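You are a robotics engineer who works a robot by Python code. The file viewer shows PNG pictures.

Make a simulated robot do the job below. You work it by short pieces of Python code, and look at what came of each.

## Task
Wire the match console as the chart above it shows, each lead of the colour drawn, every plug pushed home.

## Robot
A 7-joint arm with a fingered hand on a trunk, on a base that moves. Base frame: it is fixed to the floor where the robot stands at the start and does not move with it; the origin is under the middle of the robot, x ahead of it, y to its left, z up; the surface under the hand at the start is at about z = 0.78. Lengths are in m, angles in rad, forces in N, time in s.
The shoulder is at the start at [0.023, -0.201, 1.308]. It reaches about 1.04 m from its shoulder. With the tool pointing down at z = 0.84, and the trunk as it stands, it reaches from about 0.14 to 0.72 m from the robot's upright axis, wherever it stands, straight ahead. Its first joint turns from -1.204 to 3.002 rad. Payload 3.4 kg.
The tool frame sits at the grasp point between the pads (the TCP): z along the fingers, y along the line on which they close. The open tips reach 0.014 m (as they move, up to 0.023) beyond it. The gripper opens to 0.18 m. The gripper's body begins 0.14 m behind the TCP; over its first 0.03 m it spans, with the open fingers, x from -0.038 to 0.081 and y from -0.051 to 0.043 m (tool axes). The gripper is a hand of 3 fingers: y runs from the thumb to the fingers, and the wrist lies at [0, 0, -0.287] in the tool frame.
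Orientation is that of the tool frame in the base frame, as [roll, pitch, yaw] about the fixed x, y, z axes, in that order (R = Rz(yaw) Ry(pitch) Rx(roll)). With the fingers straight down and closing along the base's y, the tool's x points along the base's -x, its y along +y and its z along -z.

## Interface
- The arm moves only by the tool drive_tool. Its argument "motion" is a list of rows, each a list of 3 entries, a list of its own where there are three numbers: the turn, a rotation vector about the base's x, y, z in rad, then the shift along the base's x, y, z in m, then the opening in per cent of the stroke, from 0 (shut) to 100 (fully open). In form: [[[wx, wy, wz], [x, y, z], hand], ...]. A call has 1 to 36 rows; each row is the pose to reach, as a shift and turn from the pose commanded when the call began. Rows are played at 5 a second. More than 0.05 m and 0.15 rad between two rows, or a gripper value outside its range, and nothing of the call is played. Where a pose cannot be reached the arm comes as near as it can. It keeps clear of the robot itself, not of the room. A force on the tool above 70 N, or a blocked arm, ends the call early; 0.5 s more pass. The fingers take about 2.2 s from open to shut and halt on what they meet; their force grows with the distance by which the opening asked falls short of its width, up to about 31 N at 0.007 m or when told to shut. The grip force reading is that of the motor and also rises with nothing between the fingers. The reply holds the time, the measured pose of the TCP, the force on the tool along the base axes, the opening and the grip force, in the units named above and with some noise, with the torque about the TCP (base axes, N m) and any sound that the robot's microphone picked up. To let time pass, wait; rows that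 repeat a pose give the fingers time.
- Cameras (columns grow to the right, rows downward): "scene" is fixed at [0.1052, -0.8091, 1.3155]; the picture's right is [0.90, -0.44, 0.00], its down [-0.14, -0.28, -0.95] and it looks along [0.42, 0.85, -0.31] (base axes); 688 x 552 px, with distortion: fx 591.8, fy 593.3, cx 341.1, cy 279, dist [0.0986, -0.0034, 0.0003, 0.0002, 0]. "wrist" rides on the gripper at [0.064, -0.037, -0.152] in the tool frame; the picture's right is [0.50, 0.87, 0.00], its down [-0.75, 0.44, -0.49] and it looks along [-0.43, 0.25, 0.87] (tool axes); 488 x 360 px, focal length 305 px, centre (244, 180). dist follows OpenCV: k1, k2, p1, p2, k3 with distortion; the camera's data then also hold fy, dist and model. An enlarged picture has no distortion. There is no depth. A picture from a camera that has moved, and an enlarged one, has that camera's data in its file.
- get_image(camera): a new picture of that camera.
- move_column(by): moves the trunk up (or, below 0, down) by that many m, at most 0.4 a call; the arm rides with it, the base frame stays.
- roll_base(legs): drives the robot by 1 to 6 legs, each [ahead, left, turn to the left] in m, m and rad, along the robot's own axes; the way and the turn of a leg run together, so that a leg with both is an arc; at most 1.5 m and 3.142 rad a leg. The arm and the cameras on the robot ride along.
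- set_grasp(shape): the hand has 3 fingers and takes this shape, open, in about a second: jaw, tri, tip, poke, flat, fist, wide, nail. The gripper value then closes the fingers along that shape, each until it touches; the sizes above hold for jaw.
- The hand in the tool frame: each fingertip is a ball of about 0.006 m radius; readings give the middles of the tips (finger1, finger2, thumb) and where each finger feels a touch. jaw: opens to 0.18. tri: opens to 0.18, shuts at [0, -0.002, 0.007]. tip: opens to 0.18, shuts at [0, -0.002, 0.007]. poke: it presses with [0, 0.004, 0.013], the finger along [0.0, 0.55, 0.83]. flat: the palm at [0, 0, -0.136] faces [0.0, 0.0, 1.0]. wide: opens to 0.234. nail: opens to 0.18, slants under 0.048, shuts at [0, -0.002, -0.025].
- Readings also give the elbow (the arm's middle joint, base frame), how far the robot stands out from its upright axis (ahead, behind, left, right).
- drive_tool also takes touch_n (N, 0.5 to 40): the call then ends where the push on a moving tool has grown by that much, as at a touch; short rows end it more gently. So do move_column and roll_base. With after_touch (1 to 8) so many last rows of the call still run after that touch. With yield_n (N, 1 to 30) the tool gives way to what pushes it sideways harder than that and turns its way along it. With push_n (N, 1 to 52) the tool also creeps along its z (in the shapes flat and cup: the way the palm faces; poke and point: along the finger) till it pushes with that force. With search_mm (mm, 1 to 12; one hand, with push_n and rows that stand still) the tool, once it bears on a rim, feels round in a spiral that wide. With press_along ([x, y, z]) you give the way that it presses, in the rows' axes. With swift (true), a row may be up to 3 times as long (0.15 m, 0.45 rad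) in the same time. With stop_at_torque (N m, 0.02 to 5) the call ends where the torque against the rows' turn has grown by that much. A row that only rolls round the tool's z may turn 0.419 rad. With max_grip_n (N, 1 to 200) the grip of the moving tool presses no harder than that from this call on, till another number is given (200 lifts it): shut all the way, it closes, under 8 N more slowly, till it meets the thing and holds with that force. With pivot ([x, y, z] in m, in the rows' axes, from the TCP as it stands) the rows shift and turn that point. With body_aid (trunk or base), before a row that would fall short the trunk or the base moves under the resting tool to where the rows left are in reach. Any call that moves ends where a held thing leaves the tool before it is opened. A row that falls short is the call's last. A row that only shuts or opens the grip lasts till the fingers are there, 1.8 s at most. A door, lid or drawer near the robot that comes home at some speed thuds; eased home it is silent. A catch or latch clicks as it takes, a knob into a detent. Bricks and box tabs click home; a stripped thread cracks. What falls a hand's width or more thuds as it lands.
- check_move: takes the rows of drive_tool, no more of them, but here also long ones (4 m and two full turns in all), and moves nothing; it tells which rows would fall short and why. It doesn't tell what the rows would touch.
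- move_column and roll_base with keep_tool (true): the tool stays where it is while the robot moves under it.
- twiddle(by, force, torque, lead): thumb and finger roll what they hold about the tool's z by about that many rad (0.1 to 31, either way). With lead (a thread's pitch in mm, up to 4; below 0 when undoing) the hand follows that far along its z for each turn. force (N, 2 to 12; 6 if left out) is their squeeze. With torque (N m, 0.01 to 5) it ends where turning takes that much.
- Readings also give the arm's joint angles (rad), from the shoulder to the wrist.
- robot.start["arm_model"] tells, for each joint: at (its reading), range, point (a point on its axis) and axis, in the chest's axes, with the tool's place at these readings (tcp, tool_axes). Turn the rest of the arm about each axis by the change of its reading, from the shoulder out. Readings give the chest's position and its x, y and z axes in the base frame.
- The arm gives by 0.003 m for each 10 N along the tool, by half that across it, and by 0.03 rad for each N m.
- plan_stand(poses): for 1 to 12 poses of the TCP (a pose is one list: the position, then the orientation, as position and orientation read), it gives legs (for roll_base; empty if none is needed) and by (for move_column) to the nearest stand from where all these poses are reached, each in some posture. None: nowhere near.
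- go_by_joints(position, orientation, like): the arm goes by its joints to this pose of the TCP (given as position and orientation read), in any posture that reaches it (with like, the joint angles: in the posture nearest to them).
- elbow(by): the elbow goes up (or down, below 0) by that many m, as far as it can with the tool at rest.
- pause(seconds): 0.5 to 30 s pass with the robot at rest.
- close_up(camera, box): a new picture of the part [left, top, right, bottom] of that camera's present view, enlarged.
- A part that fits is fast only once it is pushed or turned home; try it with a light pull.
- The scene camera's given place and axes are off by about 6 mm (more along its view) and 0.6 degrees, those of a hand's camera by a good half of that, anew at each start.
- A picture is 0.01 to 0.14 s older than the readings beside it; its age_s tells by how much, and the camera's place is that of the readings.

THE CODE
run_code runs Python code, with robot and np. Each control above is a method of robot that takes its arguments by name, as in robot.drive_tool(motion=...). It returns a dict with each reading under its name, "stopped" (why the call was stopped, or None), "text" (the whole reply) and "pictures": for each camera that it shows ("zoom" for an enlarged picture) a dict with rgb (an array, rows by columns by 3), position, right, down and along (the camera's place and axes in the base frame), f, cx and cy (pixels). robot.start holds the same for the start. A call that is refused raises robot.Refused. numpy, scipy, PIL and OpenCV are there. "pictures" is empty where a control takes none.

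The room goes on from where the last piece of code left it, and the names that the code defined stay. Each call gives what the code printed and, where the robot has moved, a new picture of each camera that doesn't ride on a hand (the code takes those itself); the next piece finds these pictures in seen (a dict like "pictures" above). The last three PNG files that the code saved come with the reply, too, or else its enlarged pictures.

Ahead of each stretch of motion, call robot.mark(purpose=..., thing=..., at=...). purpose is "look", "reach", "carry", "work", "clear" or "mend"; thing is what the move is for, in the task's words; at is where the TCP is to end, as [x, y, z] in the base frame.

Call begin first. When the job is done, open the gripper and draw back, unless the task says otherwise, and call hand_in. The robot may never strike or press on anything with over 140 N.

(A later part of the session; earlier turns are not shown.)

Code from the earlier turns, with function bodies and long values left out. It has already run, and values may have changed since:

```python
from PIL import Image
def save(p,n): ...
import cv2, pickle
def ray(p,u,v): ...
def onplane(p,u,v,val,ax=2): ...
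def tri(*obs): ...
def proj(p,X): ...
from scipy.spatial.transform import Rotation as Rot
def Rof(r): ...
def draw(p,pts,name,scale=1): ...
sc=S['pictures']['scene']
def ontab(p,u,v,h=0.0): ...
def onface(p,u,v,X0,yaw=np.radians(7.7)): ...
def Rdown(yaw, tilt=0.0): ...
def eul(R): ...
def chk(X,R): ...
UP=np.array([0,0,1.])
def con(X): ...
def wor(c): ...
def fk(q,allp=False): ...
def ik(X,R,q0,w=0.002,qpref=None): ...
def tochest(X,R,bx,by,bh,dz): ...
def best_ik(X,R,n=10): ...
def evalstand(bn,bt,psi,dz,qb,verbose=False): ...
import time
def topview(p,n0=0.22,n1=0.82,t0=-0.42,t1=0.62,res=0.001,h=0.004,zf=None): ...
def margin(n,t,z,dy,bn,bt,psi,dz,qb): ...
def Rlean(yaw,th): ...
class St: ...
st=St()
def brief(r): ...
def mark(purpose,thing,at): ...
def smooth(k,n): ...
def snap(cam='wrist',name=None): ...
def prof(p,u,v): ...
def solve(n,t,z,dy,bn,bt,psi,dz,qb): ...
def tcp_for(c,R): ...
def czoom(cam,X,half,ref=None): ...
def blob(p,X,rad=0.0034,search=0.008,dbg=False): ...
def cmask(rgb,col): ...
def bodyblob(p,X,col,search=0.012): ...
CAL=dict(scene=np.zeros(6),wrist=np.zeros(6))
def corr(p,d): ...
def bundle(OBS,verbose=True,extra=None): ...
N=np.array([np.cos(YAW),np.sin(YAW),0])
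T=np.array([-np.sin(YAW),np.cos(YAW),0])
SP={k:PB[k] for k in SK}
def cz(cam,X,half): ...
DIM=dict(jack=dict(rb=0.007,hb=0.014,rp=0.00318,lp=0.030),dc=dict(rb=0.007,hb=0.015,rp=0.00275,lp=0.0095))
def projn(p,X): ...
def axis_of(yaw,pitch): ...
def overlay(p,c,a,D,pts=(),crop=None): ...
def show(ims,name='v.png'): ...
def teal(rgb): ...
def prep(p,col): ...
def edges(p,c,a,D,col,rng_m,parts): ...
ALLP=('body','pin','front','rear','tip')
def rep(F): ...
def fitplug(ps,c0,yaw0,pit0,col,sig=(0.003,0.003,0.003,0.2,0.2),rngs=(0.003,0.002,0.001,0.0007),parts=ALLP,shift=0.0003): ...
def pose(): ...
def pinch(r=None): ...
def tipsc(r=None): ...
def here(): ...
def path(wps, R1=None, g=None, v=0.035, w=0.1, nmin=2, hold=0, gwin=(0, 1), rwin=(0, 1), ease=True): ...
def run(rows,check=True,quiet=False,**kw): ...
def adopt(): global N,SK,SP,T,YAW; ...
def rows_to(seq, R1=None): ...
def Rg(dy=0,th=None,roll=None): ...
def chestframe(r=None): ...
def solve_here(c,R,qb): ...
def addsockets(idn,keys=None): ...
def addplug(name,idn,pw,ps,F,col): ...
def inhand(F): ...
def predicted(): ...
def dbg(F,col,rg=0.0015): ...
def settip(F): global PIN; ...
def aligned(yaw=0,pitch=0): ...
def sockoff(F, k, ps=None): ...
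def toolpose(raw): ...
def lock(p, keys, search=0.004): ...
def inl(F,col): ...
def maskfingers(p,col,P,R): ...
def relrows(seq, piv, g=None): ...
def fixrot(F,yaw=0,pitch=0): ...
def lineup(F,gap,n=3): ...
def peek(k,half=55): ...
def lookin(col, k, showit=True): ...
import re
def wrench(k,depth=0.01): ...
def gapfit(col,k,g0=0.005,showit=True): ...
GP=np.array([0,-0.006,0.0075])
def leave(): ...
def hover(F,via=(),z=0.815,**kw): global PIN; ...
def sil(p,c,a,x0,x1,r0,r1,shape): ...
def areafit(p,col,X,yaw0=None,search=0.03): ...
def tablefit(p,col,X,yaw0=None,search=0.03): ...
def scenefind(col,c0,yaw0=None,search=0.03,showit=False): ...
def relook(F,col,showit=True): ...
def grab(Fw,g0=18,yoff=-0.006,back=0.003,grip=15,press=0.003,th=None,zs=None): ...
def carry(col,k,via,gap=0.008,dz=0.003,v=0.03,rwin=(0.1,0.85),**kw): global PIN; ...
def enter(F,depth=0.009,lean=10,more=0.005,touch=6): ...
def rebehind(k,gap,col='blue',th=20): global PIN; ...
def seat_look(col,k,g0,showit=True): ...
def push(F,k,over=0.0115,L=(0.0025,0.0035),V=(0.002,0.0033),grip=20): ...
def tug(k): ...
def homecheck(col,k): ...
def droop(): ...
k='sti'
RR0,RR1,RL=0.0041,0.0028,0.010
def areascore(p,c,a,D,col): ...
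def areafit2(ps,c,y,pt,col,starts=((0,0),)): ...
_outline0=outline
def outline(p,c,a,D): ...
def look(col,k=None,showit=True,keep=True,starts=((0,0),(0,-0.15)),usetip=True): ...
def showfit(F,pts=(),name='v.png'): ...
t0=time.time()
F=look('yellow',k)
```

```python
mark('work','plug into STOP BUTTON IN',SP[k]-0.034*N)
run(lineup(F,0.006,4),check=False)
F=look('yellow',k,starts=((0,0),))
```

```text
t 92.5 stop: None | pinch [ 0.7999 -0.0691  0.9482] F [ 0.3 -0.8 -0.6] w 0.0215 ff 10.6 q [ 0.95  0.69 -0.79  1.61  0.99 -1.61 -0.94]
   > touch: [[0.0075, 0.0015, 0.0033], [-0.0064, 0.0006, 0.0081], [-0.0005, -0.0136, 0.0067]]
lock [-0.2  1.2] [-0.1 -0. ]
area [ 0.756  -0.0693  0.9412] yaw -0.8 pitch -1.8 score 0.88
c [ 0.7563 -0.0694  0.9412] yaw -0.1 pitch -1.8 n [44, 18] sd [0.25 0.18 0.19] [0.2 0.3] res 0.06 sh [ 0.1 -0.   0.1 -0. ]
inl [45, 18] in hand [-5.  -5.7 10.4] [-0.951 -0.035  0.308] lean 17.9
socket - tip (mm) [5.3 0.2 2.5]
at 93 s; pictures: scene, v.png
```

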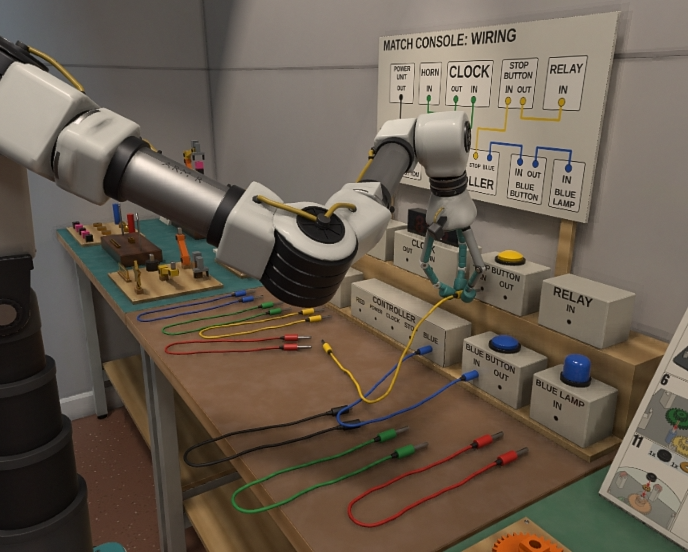

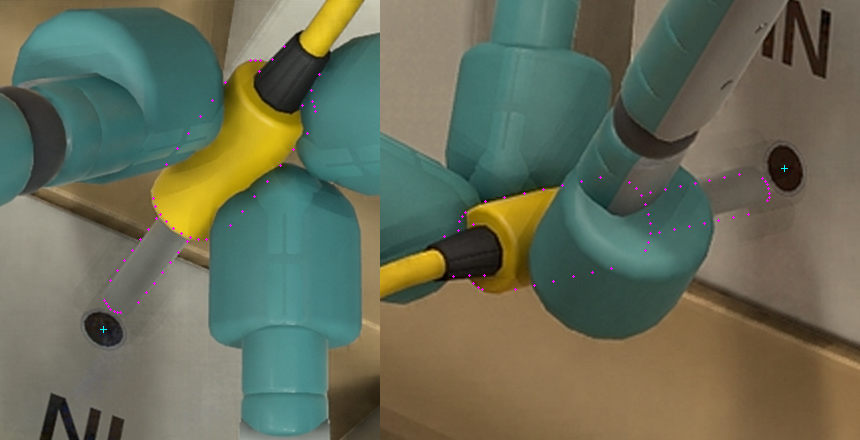

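```python
def tipview(F,k):
    ims=[]
    for p in F['ps']:
        kk=p['f']/((F['tip']-p['position'])@p['along']);u,v=projn(p,F['tip']-F['a']*0.003);h=int(0.013*kk);s=400/(2*h)
        x0,y0=int(u-h),int(v-h);sub=p['rgb'][max(y0,0):y0+2*h,max(x0,0):x0+2*h].astype(float);x0,y0=max(x0,0),max(y0,0);lo,hi=np.percentile(sub,[8,97])
        im=cv2.resize(np.clip((sub-lo)/(hi-lo)*255,0,255).astype('u1'),None,fx=s,fy=s,interpolation=cv2.INTER_CUBIC)
        O=outline(p,F['c'],F['a'],F['D'])
        for part in ('pin','tip','front'):
            for uv in (projn(p,O[part][0])-[x0,y0])*s-0.5: cv2.circle(im,tuple(np.round(uv).astype(int)),1,(255,0,255),-1)
        cv2.drawMarker(im,tuple(np.round((projn(p,SP[k])-[x0,y0])*s-0.5).astype(int)),(0,255,255),cv2.MARKER_CROSS,7,1);ims.append(im)
    show(ims,'v2.png')
tipview(F,k)
```

```text
at 93 s; pictures: v2.png
```

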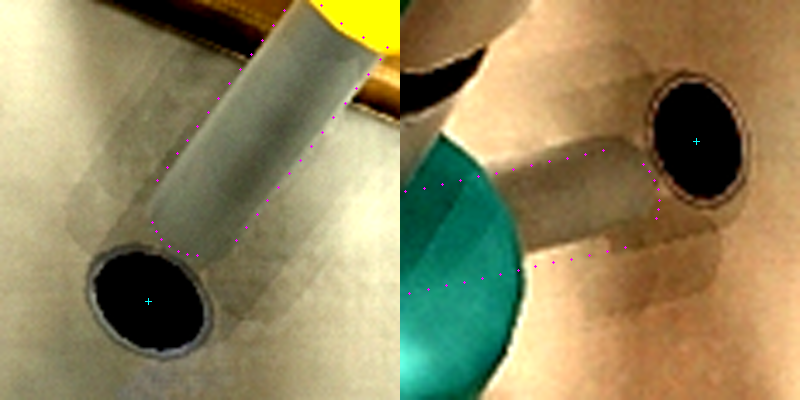

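```python
_edges0=edges
def edges(p,c,a,D,col,rng_m,parts):
    E=_edges0(p,c,a,D,col,rng_m,parts)
    if p.get('cam')=='scene' and c[2]>0.8: E=[e for e in E if not(e[0]=='pin' and e[3][1]>0)]   # shadows blur the pin's lower edge
    return E
F['d']=np.array([0.0053,0.0002,0.0013])
enter(F,depth=0.015,lean=0);wrench(k,0.006)
Fi=lookin('yellow',k)
```

```text
t 94.6 stop: None | pinch [ 0.8171 -0.0689  0.9517] F [-4.5 -1.2  0.6] w 0.0216 ff 14.7 q [ 0.99  0.65 -0.8   1.53  0.98 -1.6  -0.97]
   > touch: [[0.0072, 0.0012, 0.0051], [-0.0051, 0.0004, 0.0087], [0.0004, -0.0131, 0.0055]]
F [-4.5 -1.2  0.6] M at socket [0.019 0.011 0.018]
c [ 0.7738 -0.0691  0.9425] yaw -2.0 pitch -0.6 n [11, 10] sd [0.65 0.42 0.32] [1.1 1.2] res 0.04 sh [ 0.1 -0.4  0.1  0. ]
gap to face 17.7 mm in hand [-4.1 -6.1 10.2] lean 16.7
at 95 s; pictures: scene, v.png
```

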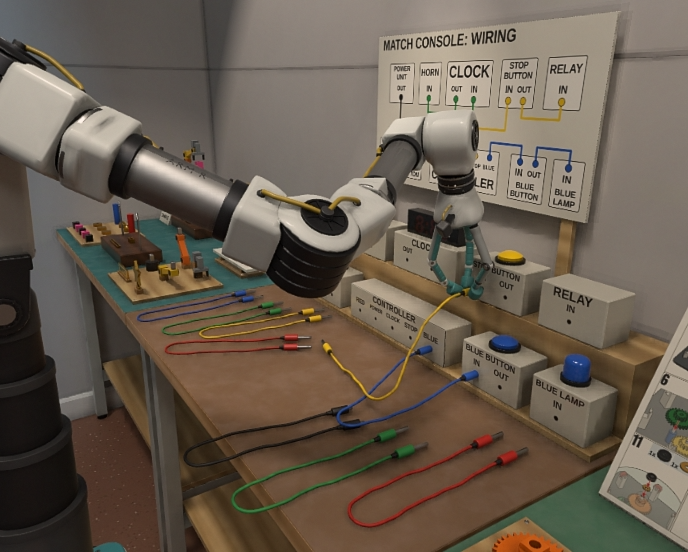

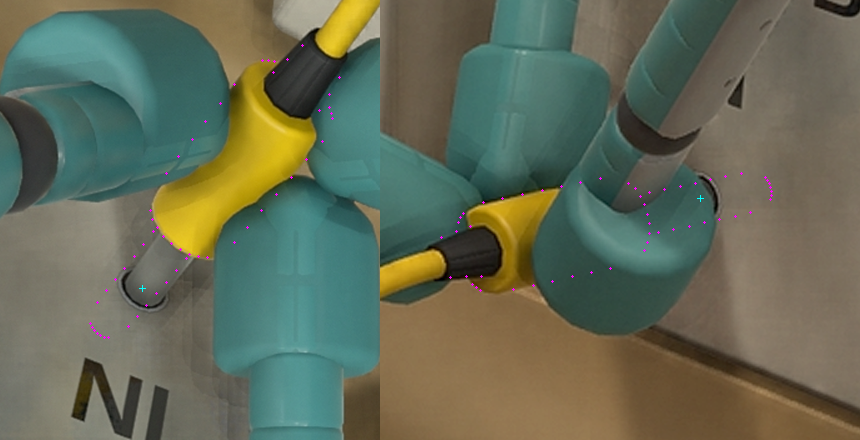

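```python
rebehind(k,Fi['gap'],'yellow',th=22)
F=seat_look('yellow',k,Fi['gap'])
assert 0.008<F['gap']<0.024 and abs(F['off'][1])<0.004 and abs(F['off'][2])<0.005
push(F,k,over=0.0095,L=(0.002,0.0028))
homecheck('yellow',k);
```

```text
t 97.2 stop: None | pinch [ 0.7462 -0.0692  0.9425] F [0.  0.2 0.2] w 0.0237 ff 0.0 q [ 0.9   0.72 -0.83  1.74  0.84 -1.58 -0.84]
c [ 0.7743 -0.0694  0.9415] yaw 0.7 pitch 0.9 n [25, 14] sd [0.78 0.67 0.44] [0.5 0.9] res 0.02 sh [-0.1 -0.  -0.  -0. ]
gap 17.3 [26, 14] sleeve - tips (mm) [10.  -0.3 -1.1]
t 100.6 stop: None | pinch [ 0.7756 -0.0672  0.9444] F [-22.5  -1.8   0.6] w 0.0089 ff 20.3 q [ 0.97  0.65 -0.85  1.59  0.84 -1.58 -0.9 ]
   > mean force: [-20.02, -4.45, 0.54]
   > touch: [-, -, [-0.0023, -0.0085, 0.0089]]
   > heard: snap
[[-0.0396  0.0058 -0.0013]
 [-0.0348  0.0077  0.0043]
 [-0.0323 -0.0059  0.0039]]
F [-20.4  -2.    0.5] M at socket [ 0.028 -0.008 -0.071]
sti gap -0.6 +- 0.4 8
at 101 s; pictures: scene, v.png
```

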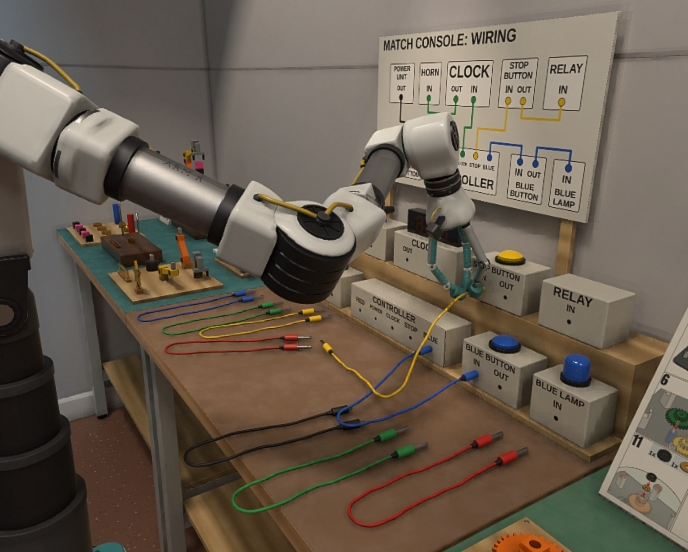

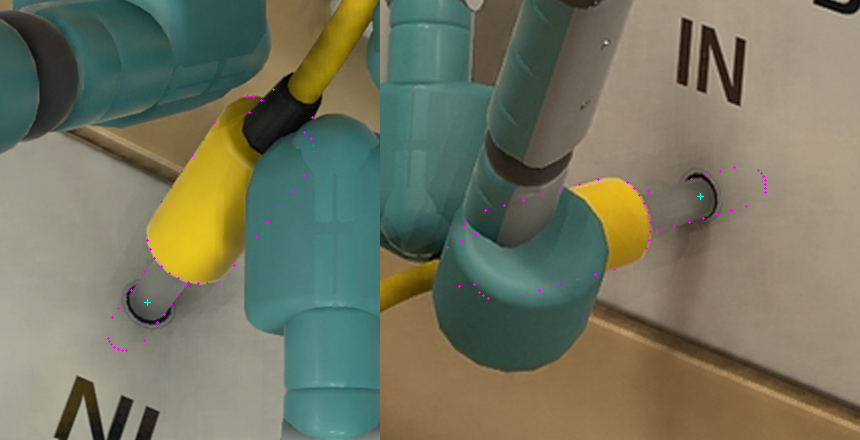

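```python
tug(k)
mark('clear','yellow lead plug',SP[k]-0.045*N+[0,0,0.03])
run(leave(),check=False)
def scpt(u,v,z=0.787): return con(onplane(corr(sc,CAL['scene']),u+.5,v+.5,z))
c0=scpt(327,347);print(c0)
F1=scenefind('yellow',c0,search=0.03,showit=True)
def top():
    p=corr(robot.get_image(camera='scene')['pictures']['scene'],CAL['scene']);im=topview(p,zf=0.78,h=0.005,n0=0.25,n1=0.80).copy()
    for t in np.arange(-0.4,0.61,0.1): cv2.putText(im,'%.1f'%t,(int((0.62-t)*1000)-12,545),0,0.4,(255,255,255));cv2.line(im,(int((0.62-t)*1000),522),(int((0.62-t)*1000),532),(255,255,255))
    for n in np.arange(0.3,0.71,0.1): cv2.putText(im,'%.1f'%n,(1005,int((0.8-n)*1000)+4),0,0.4,(255,255,255))
    Image.fromarray(im).save('top.png')
top()
```

```text
t 101.5 stop: None | pinch [ 0.7737 -0.0686  0.9443] F [ 3.1 -1.5  0.4] w 0.0087 ff 19.9 q [ 0.95  0.67 -0.84  1.63  0.83 -1.57 -0.89]
   > touch: [-, -, [-0.0018, -0.008, 0.009]]
F [ 3.1 -1.5  0.4] M at socket [0.024 0.047 0.006]
t 103.5 stop: None | pinch [ 0.7657 -0.0667  0.9502] F [-0.1  0.  -1.2] w 0.032 ff 0.0 q [ 0.94  0.69 -0.84  1.66  0.84 -1.58 -0.88]
[0.5996 0.1489 0.787 ]
c [0.5978 0.1438 0.7869] yaw 76.6 pitch 0.1 n [53] sd [0.23 0.43 0.19] [0.3 0.4] res 0.12 sh [-0. -0.]
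  area score 0.61 inl [52] edge-area (mm) [-0.4 -1.1 -0.1] -0.6 deg
at 104 s; pictures: scene, v.png, top.png
```

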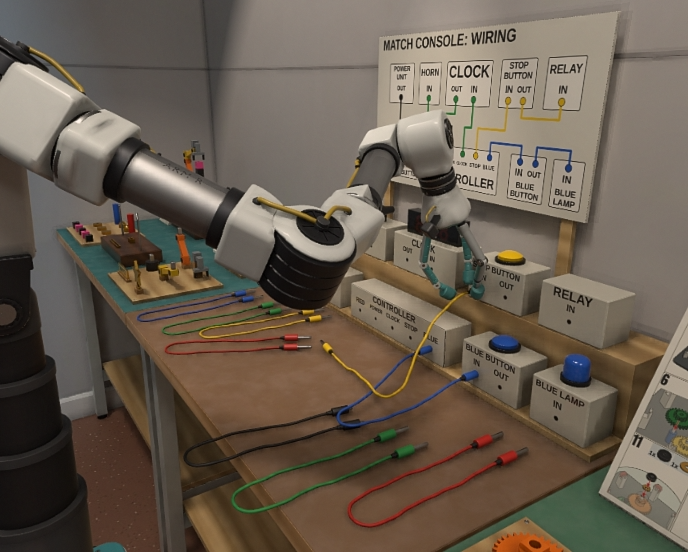

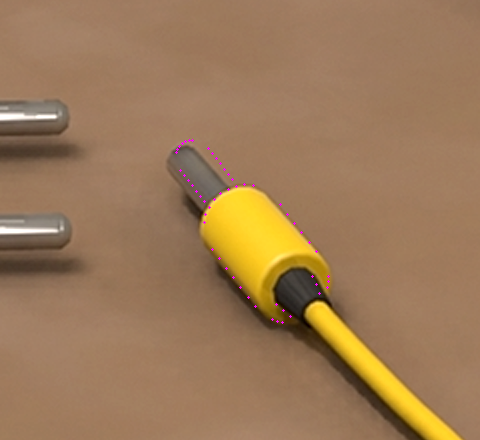

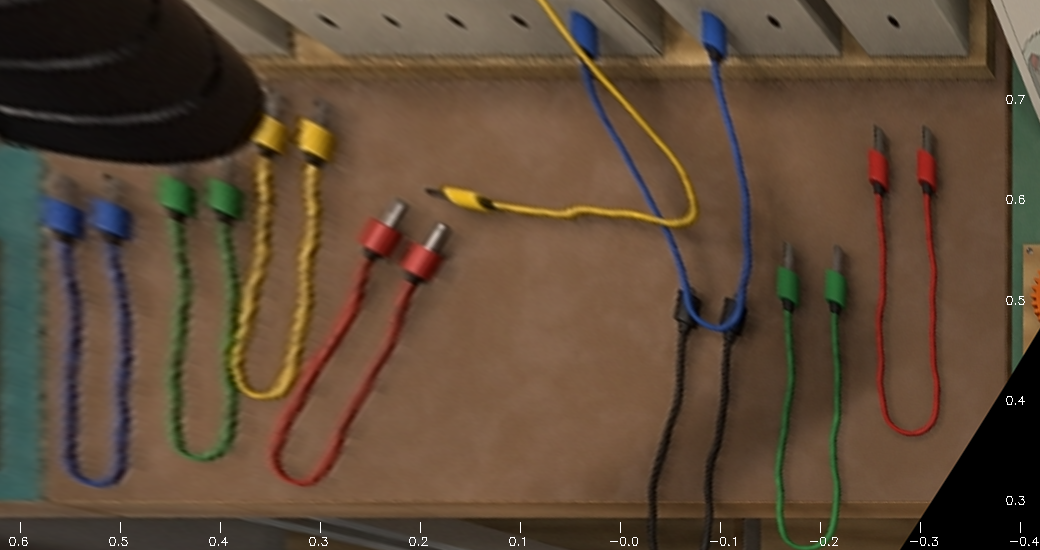

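```python
mark('reach','yellow lead, second plug',F1['c']+[0,0,0.03])
PIN=GP.copy();h=here()
hover(F1,via=[h+[-0.02,0.01,0.03],[0.66,0.07,0.93]],rwin=(0.1,0.95))
Fw=relook(F1,'yellow')
assert Fw['inl'][0]>35
grab(Fw,g0=16,yoff=-0.005,back=0.004)
F=look('yellow',starts=((0,0),))
```

```text
t 107.4 stop: None | pinch [0.5959 0.1398 0.8147] F [-0.2  0.3 -0.8] w 0.032 ff 0.0 q [ 0.88  0.55 -1.1   1.77  1.15 -1.58 -1.84]
c [0.5954 0.1439 0.787 ] yaw 79.2 pitch -1.1 n [72] sd [0.06 0.2  0.2 ] [0.2 0.5] res 0.04 sh [-0.  0.]
  area score 0.91 inl [71] edge-area (mm) [-0.  -0.5 -0. ] -0.8 deg
wrist - scene (mm) [-2.4  0.   0.1]
t 110.2 stop: None | pinch [0.5977 0.1419 0.7864] F [ 2.  -0.6  4.5] w 0.0226 ff 15.1 q [ 0.86  0.54 -1.13  1.72  1.12 -1.54 -1.92]
   > mean force: [0.7, 0.01, 5.02]
   > touch: [[0.0033, 0.0036, 0.0042], [-0.0027, 0.0038, 0.0057], [0.0005, -0.0116, 0.0061]]
[[-0.0108 -0.0056  0.0034]
 [-0.0081  0.0042  0.0061]
 [ 0.0108 -0.0038  0.0014]]
area [0.5962 0.1428 0.7866] yaw 75.1 pitch -2.6 score 0.30
c [0.5963 0.143  0.7862] yaw 74.8 pitch -4.5 n [31, 20] sd [0.39 0.54 0.42] [0.2 0.4] res 0.06 sh [ 0.1 -0.4 -0.  -0.1]
inl [31, 20] in hand [-2.9 -4.5  8.3] [-0.965 -0.087  0.246] lean 14.2
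at 110 s; pictures: scene, v.png
```

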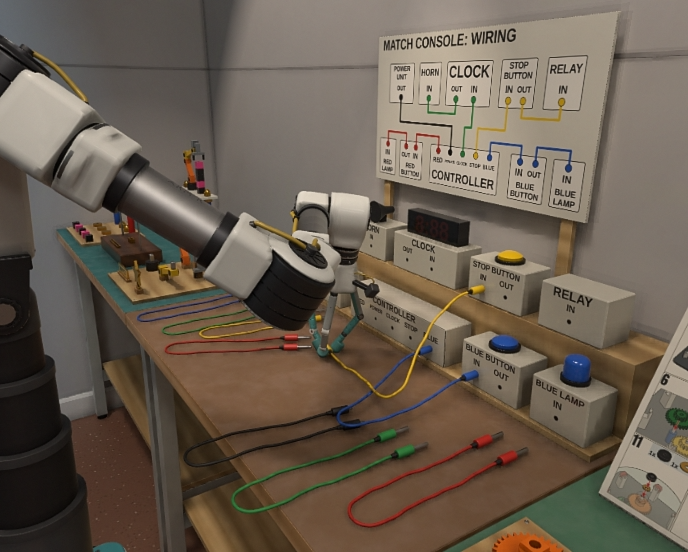

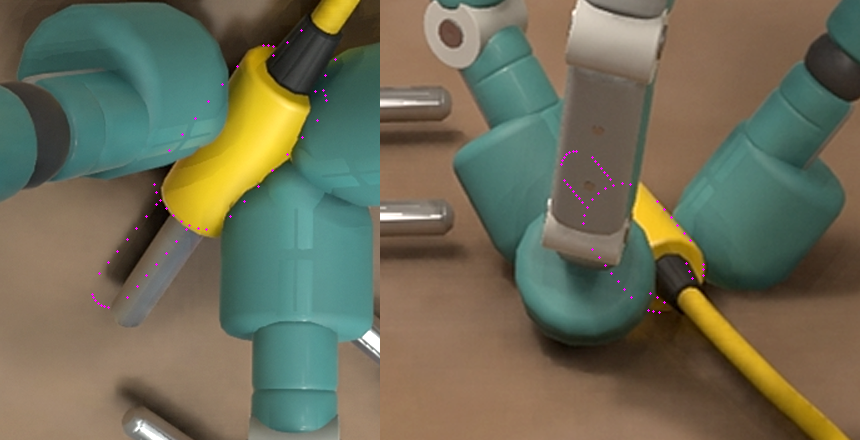

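```python
def nominal():
    st.ch=np.array([-0.0032,-0.0047,0.0098]);st.ah=np.array([-0.987,-0.01,0.16]);st.ah/=np.linalg.norm(st.ah)
nominal();k='cstop';mark('carry','yellow lead plug to CONTROLLER STOP',SP[k]-0.053*N)
carry('yellow',k,[[0.645,0.12,0.835],[0.68,0.06,0.83]],rwin=(0.08,0.8))
F=look('yellow',k,starts=((0,0),(0,-0.15),(0,0.08)))
```

```text
t 115.0 stop: None | pinch [0.7228 0.0424 0.8187] F [ 0.1 -0.  -0.4] w 0.0197 ff 10.5 q [ 0.79  0.57 -0.92  1.69  0.87 -1.58 -0.73]
   > touch: [[0.0028, 0.004, 0.0044], [-0.003, 0.004, 0.0075], [-0.0001, -0.011, 0.0075]]
lock [0.2 0.3] [-0.1  0. ]
area [0.678  0.0412 0.8188] yaw 1.3 pitch -4.1 score 0.94
c [0.6785 0.0414 0.8186] yaw 1.4 pitch -2.4 n [49, 23] sd [0.23 0.21 0.21] [0.3 0.3] res 0.04 sh [ 0. -0.  0. -0.]
inl [49, 23] in hand [-2.3 -3.8  8.4] [-0.979  0.013  0.202] lean 11.6
socket - tip (mm) [9.1 0.1 0.8]
at 115 s; pictures: scene, v.png
```

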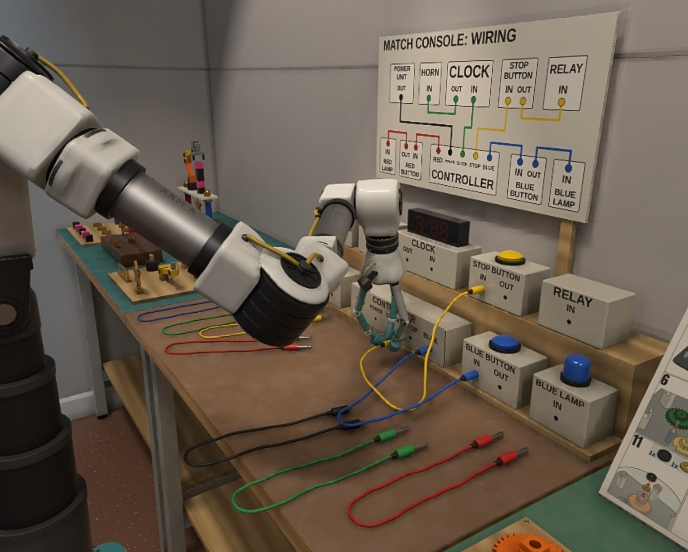

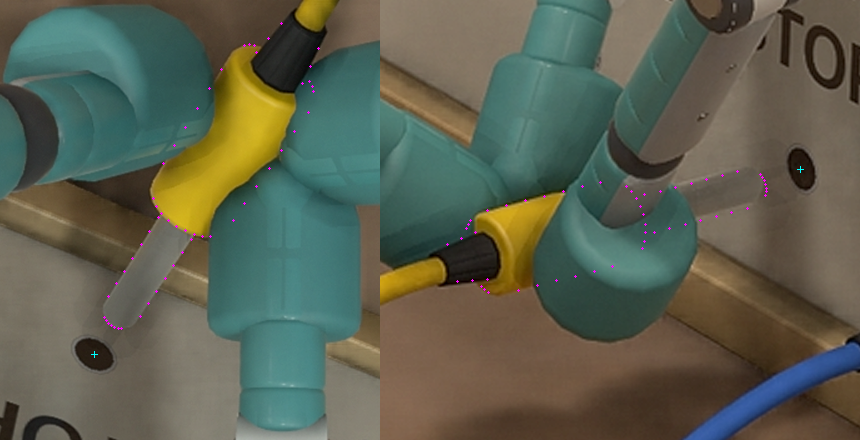

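```python
def enter(F,depth=None,touch=6,leanto=17,dz=0):
    d=F['d']+[0,0,dz];assert abs(d[1])<0.004 and abs(d[2])<0.004 and d[0]>0.003,d
    lean0=np.degrees(np.arcsin(st.ah[2]));lean=max(leanto-lean0,0);lean=lean if lean>2 else 0
    d1=min(0.009+(lean0-7)*0.0006,0.014) if depth is None else depth;more=max(0.0145-d1,0) if lean else 0
    rv0=fixrot(F);Rq=Rot.from_rotvec(wor(rv0));pt=F['tip']-F['P'];rows=[]
    def add(sh,Rr,piv_after=None,Rl=None):
        s=wor(sh)+pt-Rr.apply(pt)
        if Rl is not None:
            pc=Rr.apply(F['c']-F['P'])+[0,0,0.002];s=s+pc-Rl.apply(pc);Rr=Rl*Rr
        rows.append([[float(a) for a in Rr.as_rotvec()],[float(a) for a in s],0.0])
    x0=d[0]-0.003;x1=d[0]+d1;n=int(np.ceil((x1-x0)/0.003))
    add([x0*0.5,d[1]*0.7,d[2]*0.7],Rot.from_rotvec(wor(rv0)*0.7));add([x0,d[1],d[2]],Rq)
    for i in range(1,n+1): add([x0+(x1-x0)*i/n,d[1],d[2]],Rq)
    if lean:
        for s in (0.5,1): add([x1+more*s,d[1],d[2]],Rq,Rl=Rot.from_rotvec(-T*np.radians(lean)*s))
    return run(rows,check=False,touch_n=touch)
def seat(col,k):
    Fi=lookin(col,k);g=Fi['gap']
    assert g<0.0235,'not in'
    rebehind(k,g,col,th=22)
    F=seat_look(col,k,g)
    assert 0.008<F['gap']<0.024 and abs(F['off'][1])<0.004 and abs(F['off'][2])<0.005
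    ok=push(F,k,over=0.0095,L=(0.002,0.0028));homecheck(col,k);return ok
mark('work','plug into CONTROLLER STOP',SP[k]-0.034*N)
enter(F,dz=-0.0003);wrench(k,0.006)
seat('yellow',k)
```

```text
t 117.4 stop: None | pinch [0.7457 0.0414 0.8217] F [-3.4 -0.7  0.3] w 0.0188 ff 15.4 q [ 0.75  0.58 -0.93  1.72  0.74 -1.48 -0.69]
   > touch: [[0.0042, 0.0051, 0.0045], [-0.0024, 0.0034, 0.0073], [-0.0004, -0.0119, 0.0071]]
F [-3.4 -0.7  0.3] M at socket [-0.037  0.043  0.022]
c [0.699  0.0421 0.8167] yaw -0.5 pitch 0.7 n [15, 11] sd [0.54 0.42 0.33] [1.  1.1] res 0.06 sh [ 0.  -0.  -0.  -0.3]
gap to face 18.5 mm in hand [-1.3 -4.   8.4] lean 15.9
t 119.3 stop: None | pinch [0.6703 0.0439 0.8188] F [ 0.2 -0.1 -0.2] w 0.0267 ff 0.0 q [ 0.68  0.62 -0.99  1.87  0.56 -1.5  -0.59]
c [0.6998 0.0425 0.8166] yaw 1.1 pitch 1.1 n [32, 21] sd [0.64 0.66 0.45] [0.4 0.8] res 0.03 sh [-0.2 -1.   0.  -0.1]
gap 17.7 [32, 21] sleeve - tips (mm) [11.4 -0.1 -2.6]
t 122.9 stop: stopped in row 16: the force on the tool changed by as much as was asked; the commanded pose now lies on the row's line, as far along as the tool got | pinch [0.6938 0.0429 0.8158] F [-10.   -2.1   2.8] w 0.01 ff 20.0 q [ 0.73  0.57 -0.99  1.76  0.6  -1.5  -0.64]
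   > mean force: [-30.8, -7.81, 2.51]
   > touch: [-, -, [-0.002, -0.0044, 0.0068]]
   > heard: snap
   > stopped in row 16: the force on the tool changed by as much as was asked; the commanded pose now lies on the row's line, as far along as the tool got
[[-0.0456  0.0044 -0.0017]
 [-0.0433  0.0058  0.0015]
 [-0.038  -0.0063 -0.0007]]
F [-31.5  -4.1   2.5] M at socket [ 0.018 -0.014  0.21 ]
cstop gap -0.1 +- 0.3 22
at 123 s; pictures: scene, v.png
```

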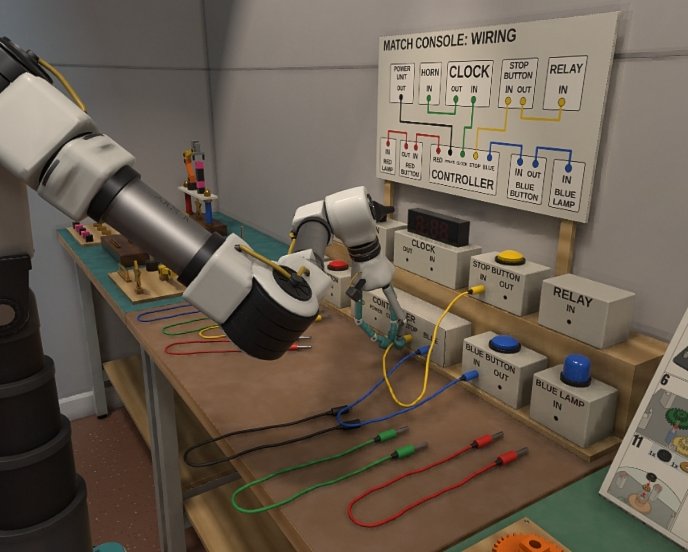

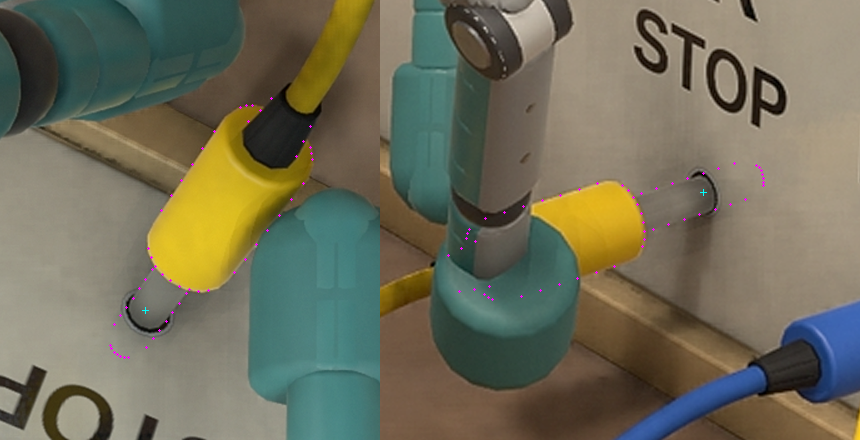

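```python
def wrench(k,depth=0.01):
    r=st.r;m=re.search(r'mean force: (\[.*?\])',r['text']);Fo=np.array(eval(m.group(1)) if m and not r['stopped'] else r['force'])
    M=np.array(r['ft_torque'])+np.cross(np.array(r['position'])-(SP[k]+depth*N),Fo)
    print('F',con(Fo).round(1),'M at socket',con(M).round(3));return con(Fo),con(M)
import inspect
def push(F,k,over=0.0095,L=(0.002,0.0028),V=(0.002,0.003),grip=20,touch=27):
    o=F['off'];x0=o[0];gap=F['gap']+0.0007;z0=[0,o[1],o[2]];Z3=[0,0,0];seq=[(z0,Z3,9),(np.add(z0,[0.002,0,0]),Z3,5)]
    seq+=[(np.add(z0,[x0*s,0,0]),Z3,g) for s,g in ((0.5,5),(0.8,5),(1,0),(1.1,0))]
    x1=x0+0.0015+gap;n=max(int(np.ceil((x1+0.004-x0*1.1)/0.004)),2)
    e=con(SP[k])-con(F['c']-F['a']*(F['D']['hb']+0.004));e[0]=0
    for i in range(1,n+1):
        s=i/n;f=min(1,i/2);seq.append((np.add(z0,[x0*1.1+(x1+0.004-x0*1.1)*s,L[0]*f,V[0]*f])+e*f*0.5,Z3,0))
    end=np.add(z0,[x1+over-0.0015,L[1],V[1]])+e*0.5
    seq+=[((seq[-1][0]+end)/2,Z3,0)]+[(end,Z3,0)]*2
    r=run(relrows(seq,np.zeros(3)),check=False,touch_n=touch,max_grip_n=grip);print((tipsc()[2]-con(SP[k]))*1000)
    st.W=wrench(k,0.015);st.snap='snap' in r['text'];return st.snap
st.W=wrench(k,0.015);tug(k)
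F1=scenefind('green',[0.508,-0.168],0.0,search=0.02)
mark('clear','yellow lead plug',SP[k]-0.045*N+[0,0,0.03])
run(leave(),check=False);homecheck('yellow',k)
mark('reach','green lead, first plug',F1['c']+[0,0,0.03])
PIN=GP.copy();h=here()
hover(F1,via=[h+[-0.02,0.0,0.035],[0.55,0.01,0.88],[0.505,-0.11,0.86]])
Fw=relook(F1,'green')
pb=cz('wrist',wor([0.49,-0.09,0.787]),70);pb2=cz('scene',wor([0.49,-0.09,0.787]),46);show([pb['rgb'],pb2['rgb'][94:454,100:588]],'v2.png')
```

```text
F [-10.   -2.1   2.8] M at socket [0.009 0.114 0.051]
t 123.8 stop: None | pinch [0.6921 0.0415 0.8154] F [ 1.5 -0.8  2.9] w 0.0095 ff 19.9 q [ 0.72  0.58 -0.99  1.78  0.59 -1.49 -0.63]
   > touch: [-, -, [-0.0013, -0.0037, 0.0069]]
F [ 1.5 -0.8  2.9] M at socket [-0.036  0.158  0.003]
c [ 0.5109 -0.1715  0.787 ] yaw -0.0 pitch -0.8 n [73] sd [0.25 0.24 0.19] [0.5 0.4] res 0.02 sh [-0.  0.]
  area score 0.77 inl [73] edge-area (mm) [ 0.7 -0.   0. ] -1.6 deg
t 125.3 stop: None | pinch [0.6838 0.0418 0.8188] F [-0.1 -0.6  0.8] w 0.0323 ff 0.0 q [ 0.71  0.6  -0.98  1.81  0.59 -1.51 -0.62]
cstop gap -0.4 +- 0.3 23
t 128.7 stop: None | pinch [ 0.5078 -0.1706  0.8158] F [0.  0.3 0. ] w 0.0318 ff 0.0 q [ 0.27  1.27 -0.64  2.15  1.06 -1.25 -0.78]
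c [ 0.5122 -0.1703  0.787 ] yaw -0.8 pitch -0.7 n [69] sd [0.2  0.07 0.2 ] [0.2 0.5] res 0.02 sh [0. 0.]
  area score 0.90 inl [69] edge-area (mm) [-0.1 -0.2 -0. ] -0.8 deg
wrist - scene (mm) [ 1.3  1.2 -0. ]
at 129 s; pictures: scene, v.png, v2.png
```

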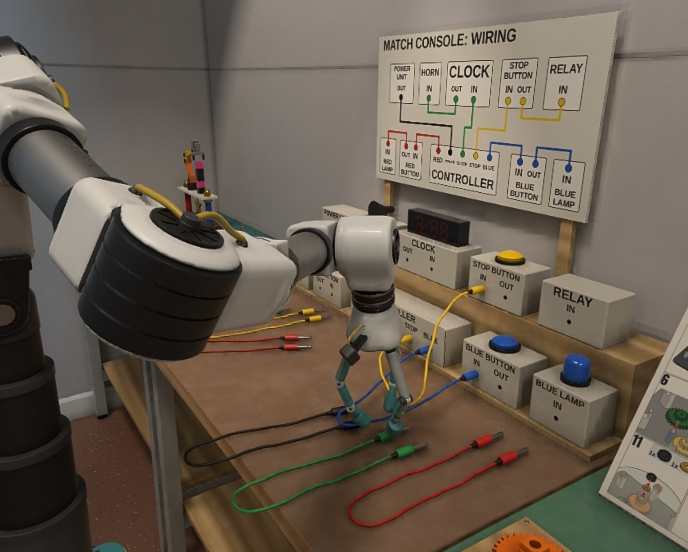

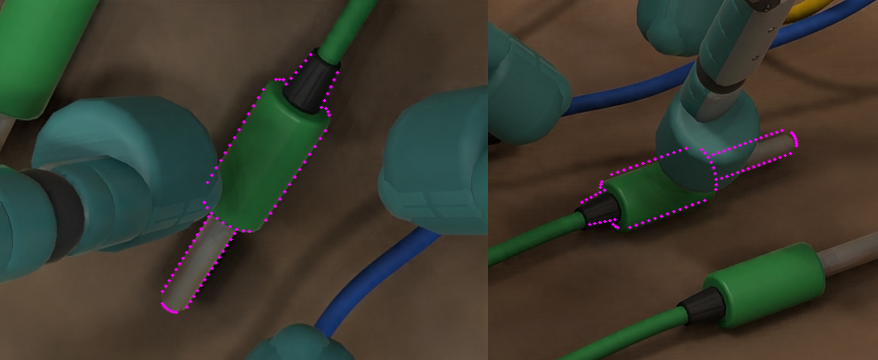

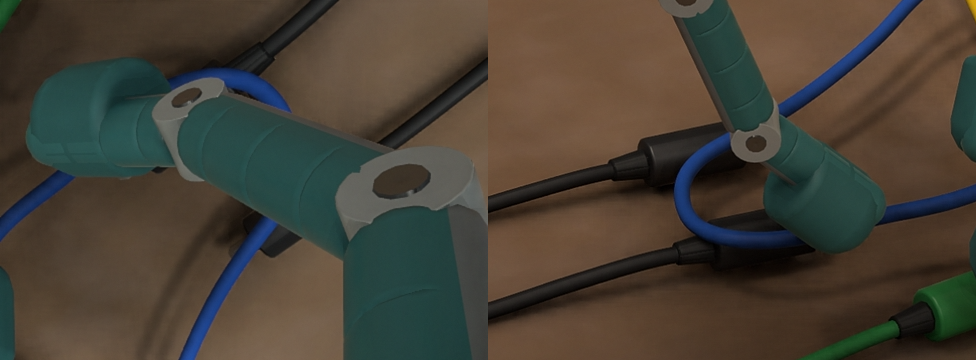

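```python
def gripped():
    f=np.array(st.r['fingertips']);print('tips',(f*1000).round(1).tolist())
    assert st.r['finger_force']>8 and 0.016<st.r['gripper_width']<0.026,'grip doubtful'
    nominal()
grab(Fw,g0=16,yoff=-0.005,back=0.004);gripped()
k='cclk';mark('carry','green lead plug to CONTROLLER CLOCK',SP[k]-0.053*N)
carry('green',k,[[0.555,-0.14,0.88],[0.57,0.0,0.91],[0.63,0.10,0.86]])
F=look('green',k,starts=((0,0),(0,-0.15),(0,0.08)))
```

```text
t 131.6 stop: None | pinch [ 0.5089 -0.1714  0.7873] F [ 0.5 -1.1  5. ] w 0.0211 ff 14.9 q [ 0.24  1.23 -0.66  2.1   1.01 -1.2  -0.79]
   > mean force: [0.51, -1.16, 4.86]
   > touch: [[0.0017, 0.0037, 0.0038], [-0.0041, 0.0039, 0.0057], [0.0002, -0.0105, 0.0057]]
[[-0.0081  0.0118  0.0043]
 [ 0.0006  0.0096  0.007 ]
 [-0.0038 -0.0097  0.0012]]
tips [[4.4, 7.2, 4.1], [-4.8, 5.4, 2.8], [0.0, -14.5, 5.7]]
t 136.7 stop: None | pinch [0.7231 0.1025 0.8194] F [ 0.1 -0.3  0.2] w 0.0196 ff 11.0 q [ 0.83  0.48 -1.    1.67  0.85 -1.58 -0.64]
   > touch: [-, -, [-0.0003, -0.0096, 0.0059]]
lock [1.6 0.5] [-0.1 -0.1]
area [0.678  0.1027 0.8186] yaw -2.1 pitch 2.0 score 0.98
c [0.6789 0.1026 0.8179] yaw -2.2 pitch 4.1 n [44, 17] sd [0.27 0.22 0.42] [0.3 0.6] res 0.03 sh [ 0. -0.  0. -0.]
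inl [45, 18] in hand [-3.9 -3.4 10.1] [-0.996 -0.043  0.083] lean 4.8
socket - tip (mm) [ 8.7  1.4 -3.5]
at 137 s; pictures: scene, v.png
```

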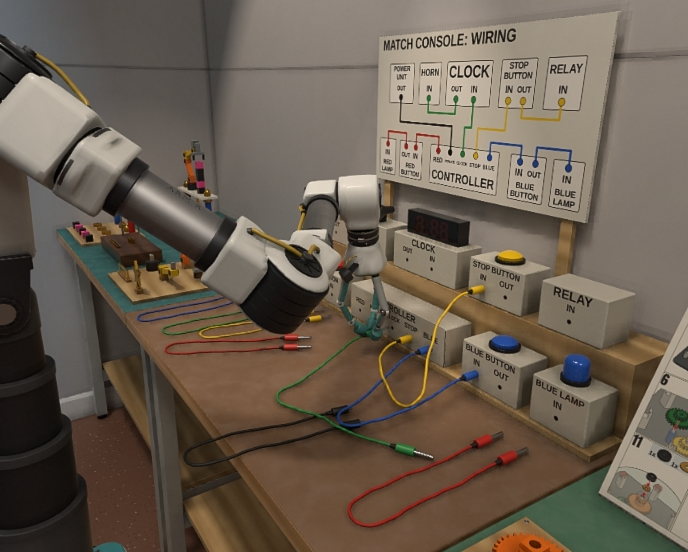

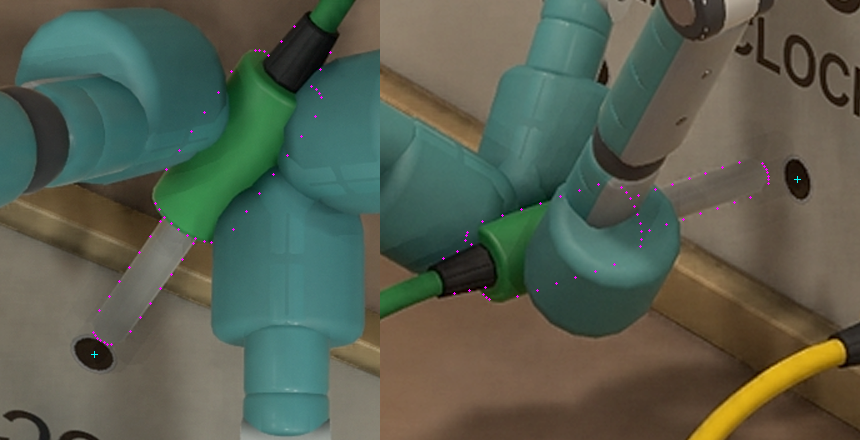

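```python
mark('work','plug into CONTROLLER CLOCK',SP[k]-0.034*N)
run(lineup(F,0.006,2),check=False)
F=look('green',k,starts=((0,0),));tipview(F,k)
assert abs(F['d'][1])<0.002 and abs(F['d'][2])<0.002
enter(F);wrench(k,0.006)
seat('green',k)
```

```text
t 137.7 stop: None | pinch [0.7243 0.1038 0.8138] F [-0.1  0.2 -0.3] w 0.0196 ff 10.0 q [ 0.88  0.45 -1.    1.58  0.93 -1.62 -0.72]
   > touch: [-, -, [-0.0005, -0.0098, 0.0055]]
lock [0.7 0.4] [-0.1 -0. ]
area [0.6803 0.1014 0.8181] yaw 0.1 pitch -2.8 score 0.96
c [0.6811 0.1014 0.8176] yaw 0.4 pitch -0.7 n [47, 17] sd [0.23 0.23 0.29] [0.3 0.4] res 0.04 sh [ 0. -0.  0. -0.]
inl [49, 16] in hand [-4.1 -3.4 10.4] [-0.995 -0.038  0.096] lean 5.5
socket - tip (mm) [6.4 0.6 0.5]
t 140.0 stop: None | pinch [0.7428 0.1047 0.8222] F [-5.1 -0.3  1. ] w 0.0196 ff 15.1 q [ 0.8   0.5  -1.02  1.7   0.74 -1.48 -0.65]
   > touch: [-, [-0.0032, 0.0036, 0.0083], [0.0001, -0.01, 0.0059]]
F [-5.1 -0.3  1. ] M at socket [0.053 0.049 0.016]
c [0.7008 0.1026 0.8179] yaw -2.2 pitch -0.8 n [12, 2] sd [0.66 0.44 0.4 ] [1.2 1.4] res 0.10 sh [-2.1  1.1 -0.1  0.2]
gap to face 16.7 mm in hand [-2.  -4.   9.8] lean 16.9
t 142.5 stop: None | pinch [0.6722 0.1016 0.8171] F [0.  0.1 0. ] w 0.0252 ff 0.0 q [ 0.74  0.52 -1.08  1.83  0.53 -1.52 -0.51]
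c [0.7002 0.1036 0.8158] yaw 1.2 pitch 1.2 n [29, 22] sd [0.61 0.67 0.43] [0.5 0.8] res 0.04 sh [-0.2 -0.2 -0.  -0.1]
gap 17.3 [29, 22] sleeve - tips (mm) [ 9.7  1.3 -2.1]
t 145.8 stop: None | pinch [0.7007 0.1026 0.8181] F [-23.3  -3.5   3. ] w 0.0104 ff 20.2 q [ 0.8   0.47 -1.08  1.7   0.57 -1.51 -0.55]
   > touch: [[0.0057, 0.0031, 0.0056], -, [-0.0011, -0.0069, 0.0078]]
   > heard: snap
[-31.4962  -6.1576   3.0795]
F [-23.3  -3.5   3. ] M at socket [0.008 0.094 0.014]
cclk gap -0.2 +- 0.3 16
at 146 s; pictures: scene, v2.png, v.png
```

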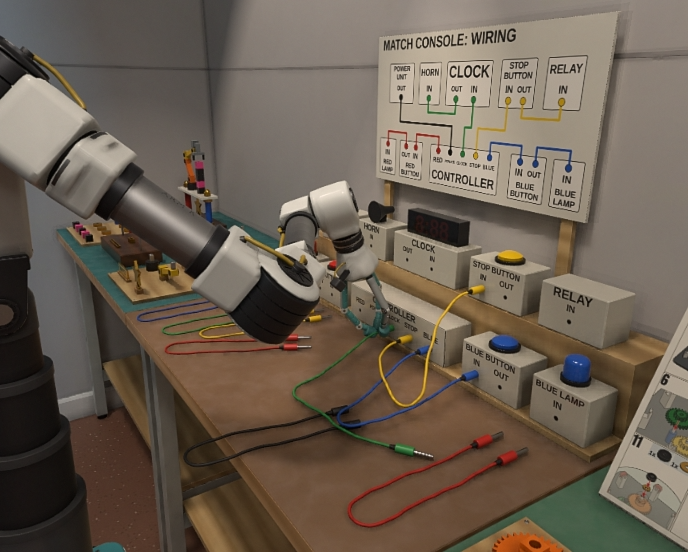

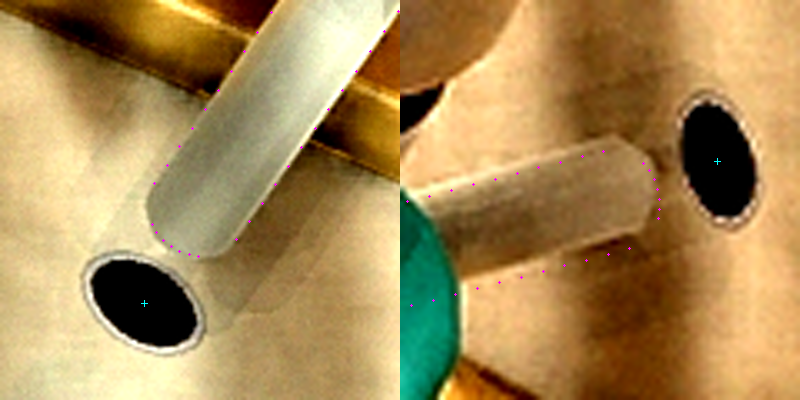

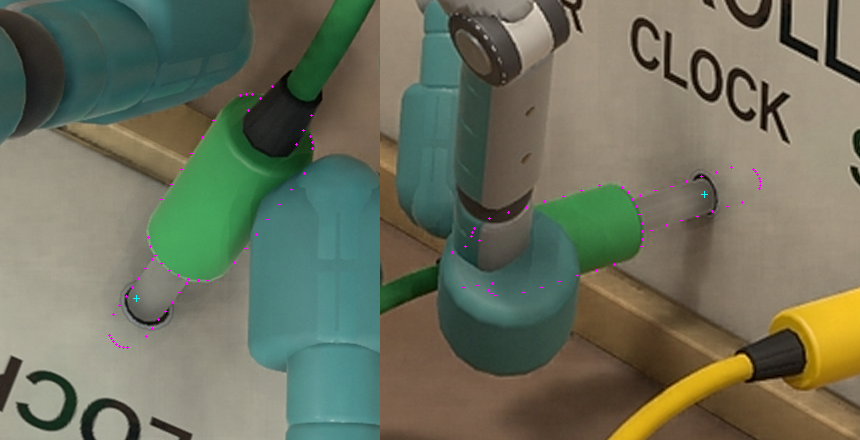

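```python
DIM['jack']['rp']=0.003
def finish(col,k):
    tug(k);mark('clear',col+' lead plug',SP[k]-0.045*N+[0,0,0.03]);run(leave(),check=False);homecheck(col,k)
finish('green',k)
F1=scenefind('green',scpt(404,449),search=0.03)
mark('reach','green lead, second plug',F1['c']+[0,0,0.03])
PIN=GP.copy();h=here()
hover(F1,via=[h+[-0.02,0.0,0.035],[0.55,0.05,0.885],[0.5,-0.14,0.865]],rwin=(0.1,0.95))
Fw=relook(F1,'green')
```

```text
t 147.2 stop: None | pinch [0.6978 0.1034 0.8188] F [-0.9 -1.2  3.6] w 0.0101 ff 4.7 q [ 0.78  0.49 -1.08  1.74  0.55 -1.5  -0.54]
   > touch: [-, -, [0.0008, -0.0042, 0.0066]]
F [-0.9 -1.2  3.6] M at socket [0.025 0.218 0.065]
t 148.6 stop: None | pinch [0.6908 0.102  0.8242] F [ 0.2 -0.7  0.3] w 0.0328 ff 0.1 q [ 0.77  0.5  -1.07  1.78  0.55 -1.52 -0.53]
cclk gap -0.4 +- 0.3 15
c [ 0.5121 -0.2153  0.787 ] yaw -49.9 pitch 0.3 n [40] sd [0.23 0.27 0.19] [1.2 0.8] res 0.11 sh [-0.  0.]
  area score 0.57 inl [38] edge-area (mm) [ 0.4 -0.1  0. ] 0.1 deg
t 152.8 stop: None | pinch [ 0.5106 -0.2123  0.8141] F [ 0.3 -0.1  0.8] w 0.0326 ff 0.1 q [ 0.14  1.13 -0.45  2.12  0.86 -1.47  0.02]
c [ 0.5138 -0.2147  0.787 ] yaw -54.6 pitch -1.0 n [61] sd [0.15 0.15 0.2 ] [0.2 0.5] res 0.03 sh [-0.  0.]
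  area score 0.88 inl [60] edge-area (mm) [ 0.1  0.4 -0. ] 1.5 deg
wrist - scene (mm) [ 1.7  0.6 -0. ]
at 153 s; pictures: scene, v.png
```

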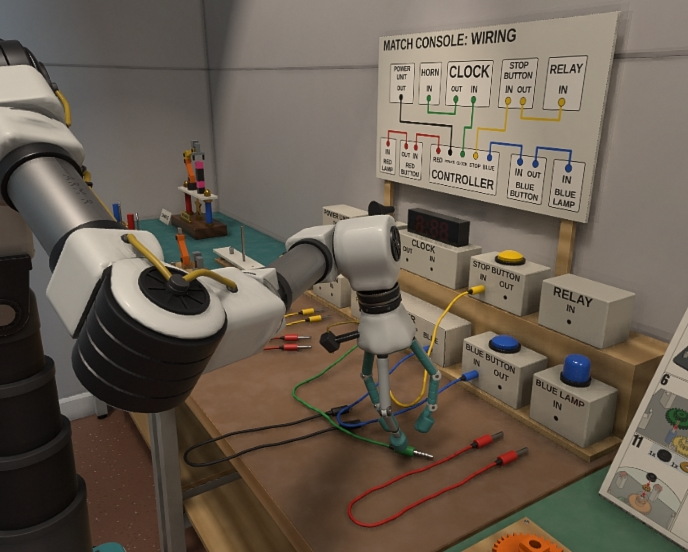

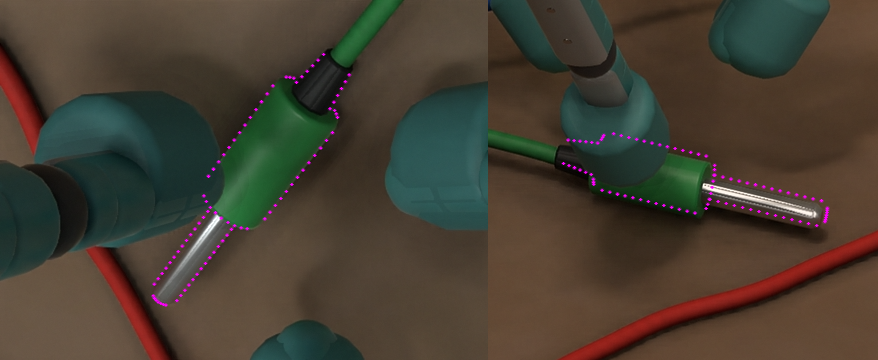

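```python
grab(Fw,g0=16,yoff=-0.005,back=0.004);gripped()
k='clki';mark('carry','green lead plug to CLOCK IN',SP[k]-0.053*N)
carry('green',k,[[0.525,-0.2,0.89],[0.54,-0.04,0.98],[0.62,0.07,0.98]],rwin=(0.1,0.7))
F=look('green',k,starts=((0,0),(0,-0.15),(0,0.08)))
```

```text
t 155.6 stop: None | pinch [ 0.51   -0.2131  0.7866] F [-0.3  1.2  4.2] w 0.0225 ff 15.3 q [ 0.13  1.08 -0.48  2.08  0.78 -1.45  0.09]
   > mean force: [-0.58, 0.06, 3.26]
   > touch: [[0.0062, 0.0036, 0.0047], [-0.0061, 0.0024, 0.0059], [0.0003, -0.0125, 0.0054]]
[[ 0.0006  0.0162  0.0015]
 [ 0.009   0.0042  0.0056]
 [-0.0113 -0.0034  0.0009]]
tips [[9.0, 6.2, 5.1], [-6.2, 6.4, 3.7], [-0.2, -14.9, 5.3]]
t 161.3 stop: None | pinch [0.7968 0.0736 0.9446] F [ 0.3  0.4 -0.3] w 0.017 ff 10.0 q [ 1.19  0.51 -1.1   1.5   1.14 -1.62 -0.7 ]
   > touch: [[0.0057, 0.0056, 0.0062], [-0.0038, 0.0033, 0.0064], [-0.0016, -0.01, 0.0064]]
lock [-0.3  0.4] [-0.1  0.1]
area [0.7559 0.0721 0.9441] yaw -15.8 pitch -11.6 score 0.96
c [0.7565 0.072  0.9437] yaw -14.2 pitch -10.7 n [47, 19] sd [0.24 0.21 0.28] [0.3 0.4] res 0.06 sh [-0.  0. -0.  0.]
inl [46, 19] in hand [-6.8 -4.4 10.6] [-0.913 -0.269  0.308] lean 18.0
socket - tip (mm) [ 7.2 11.1  6.9]
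at 161 s; pictures: scene, v.png
```

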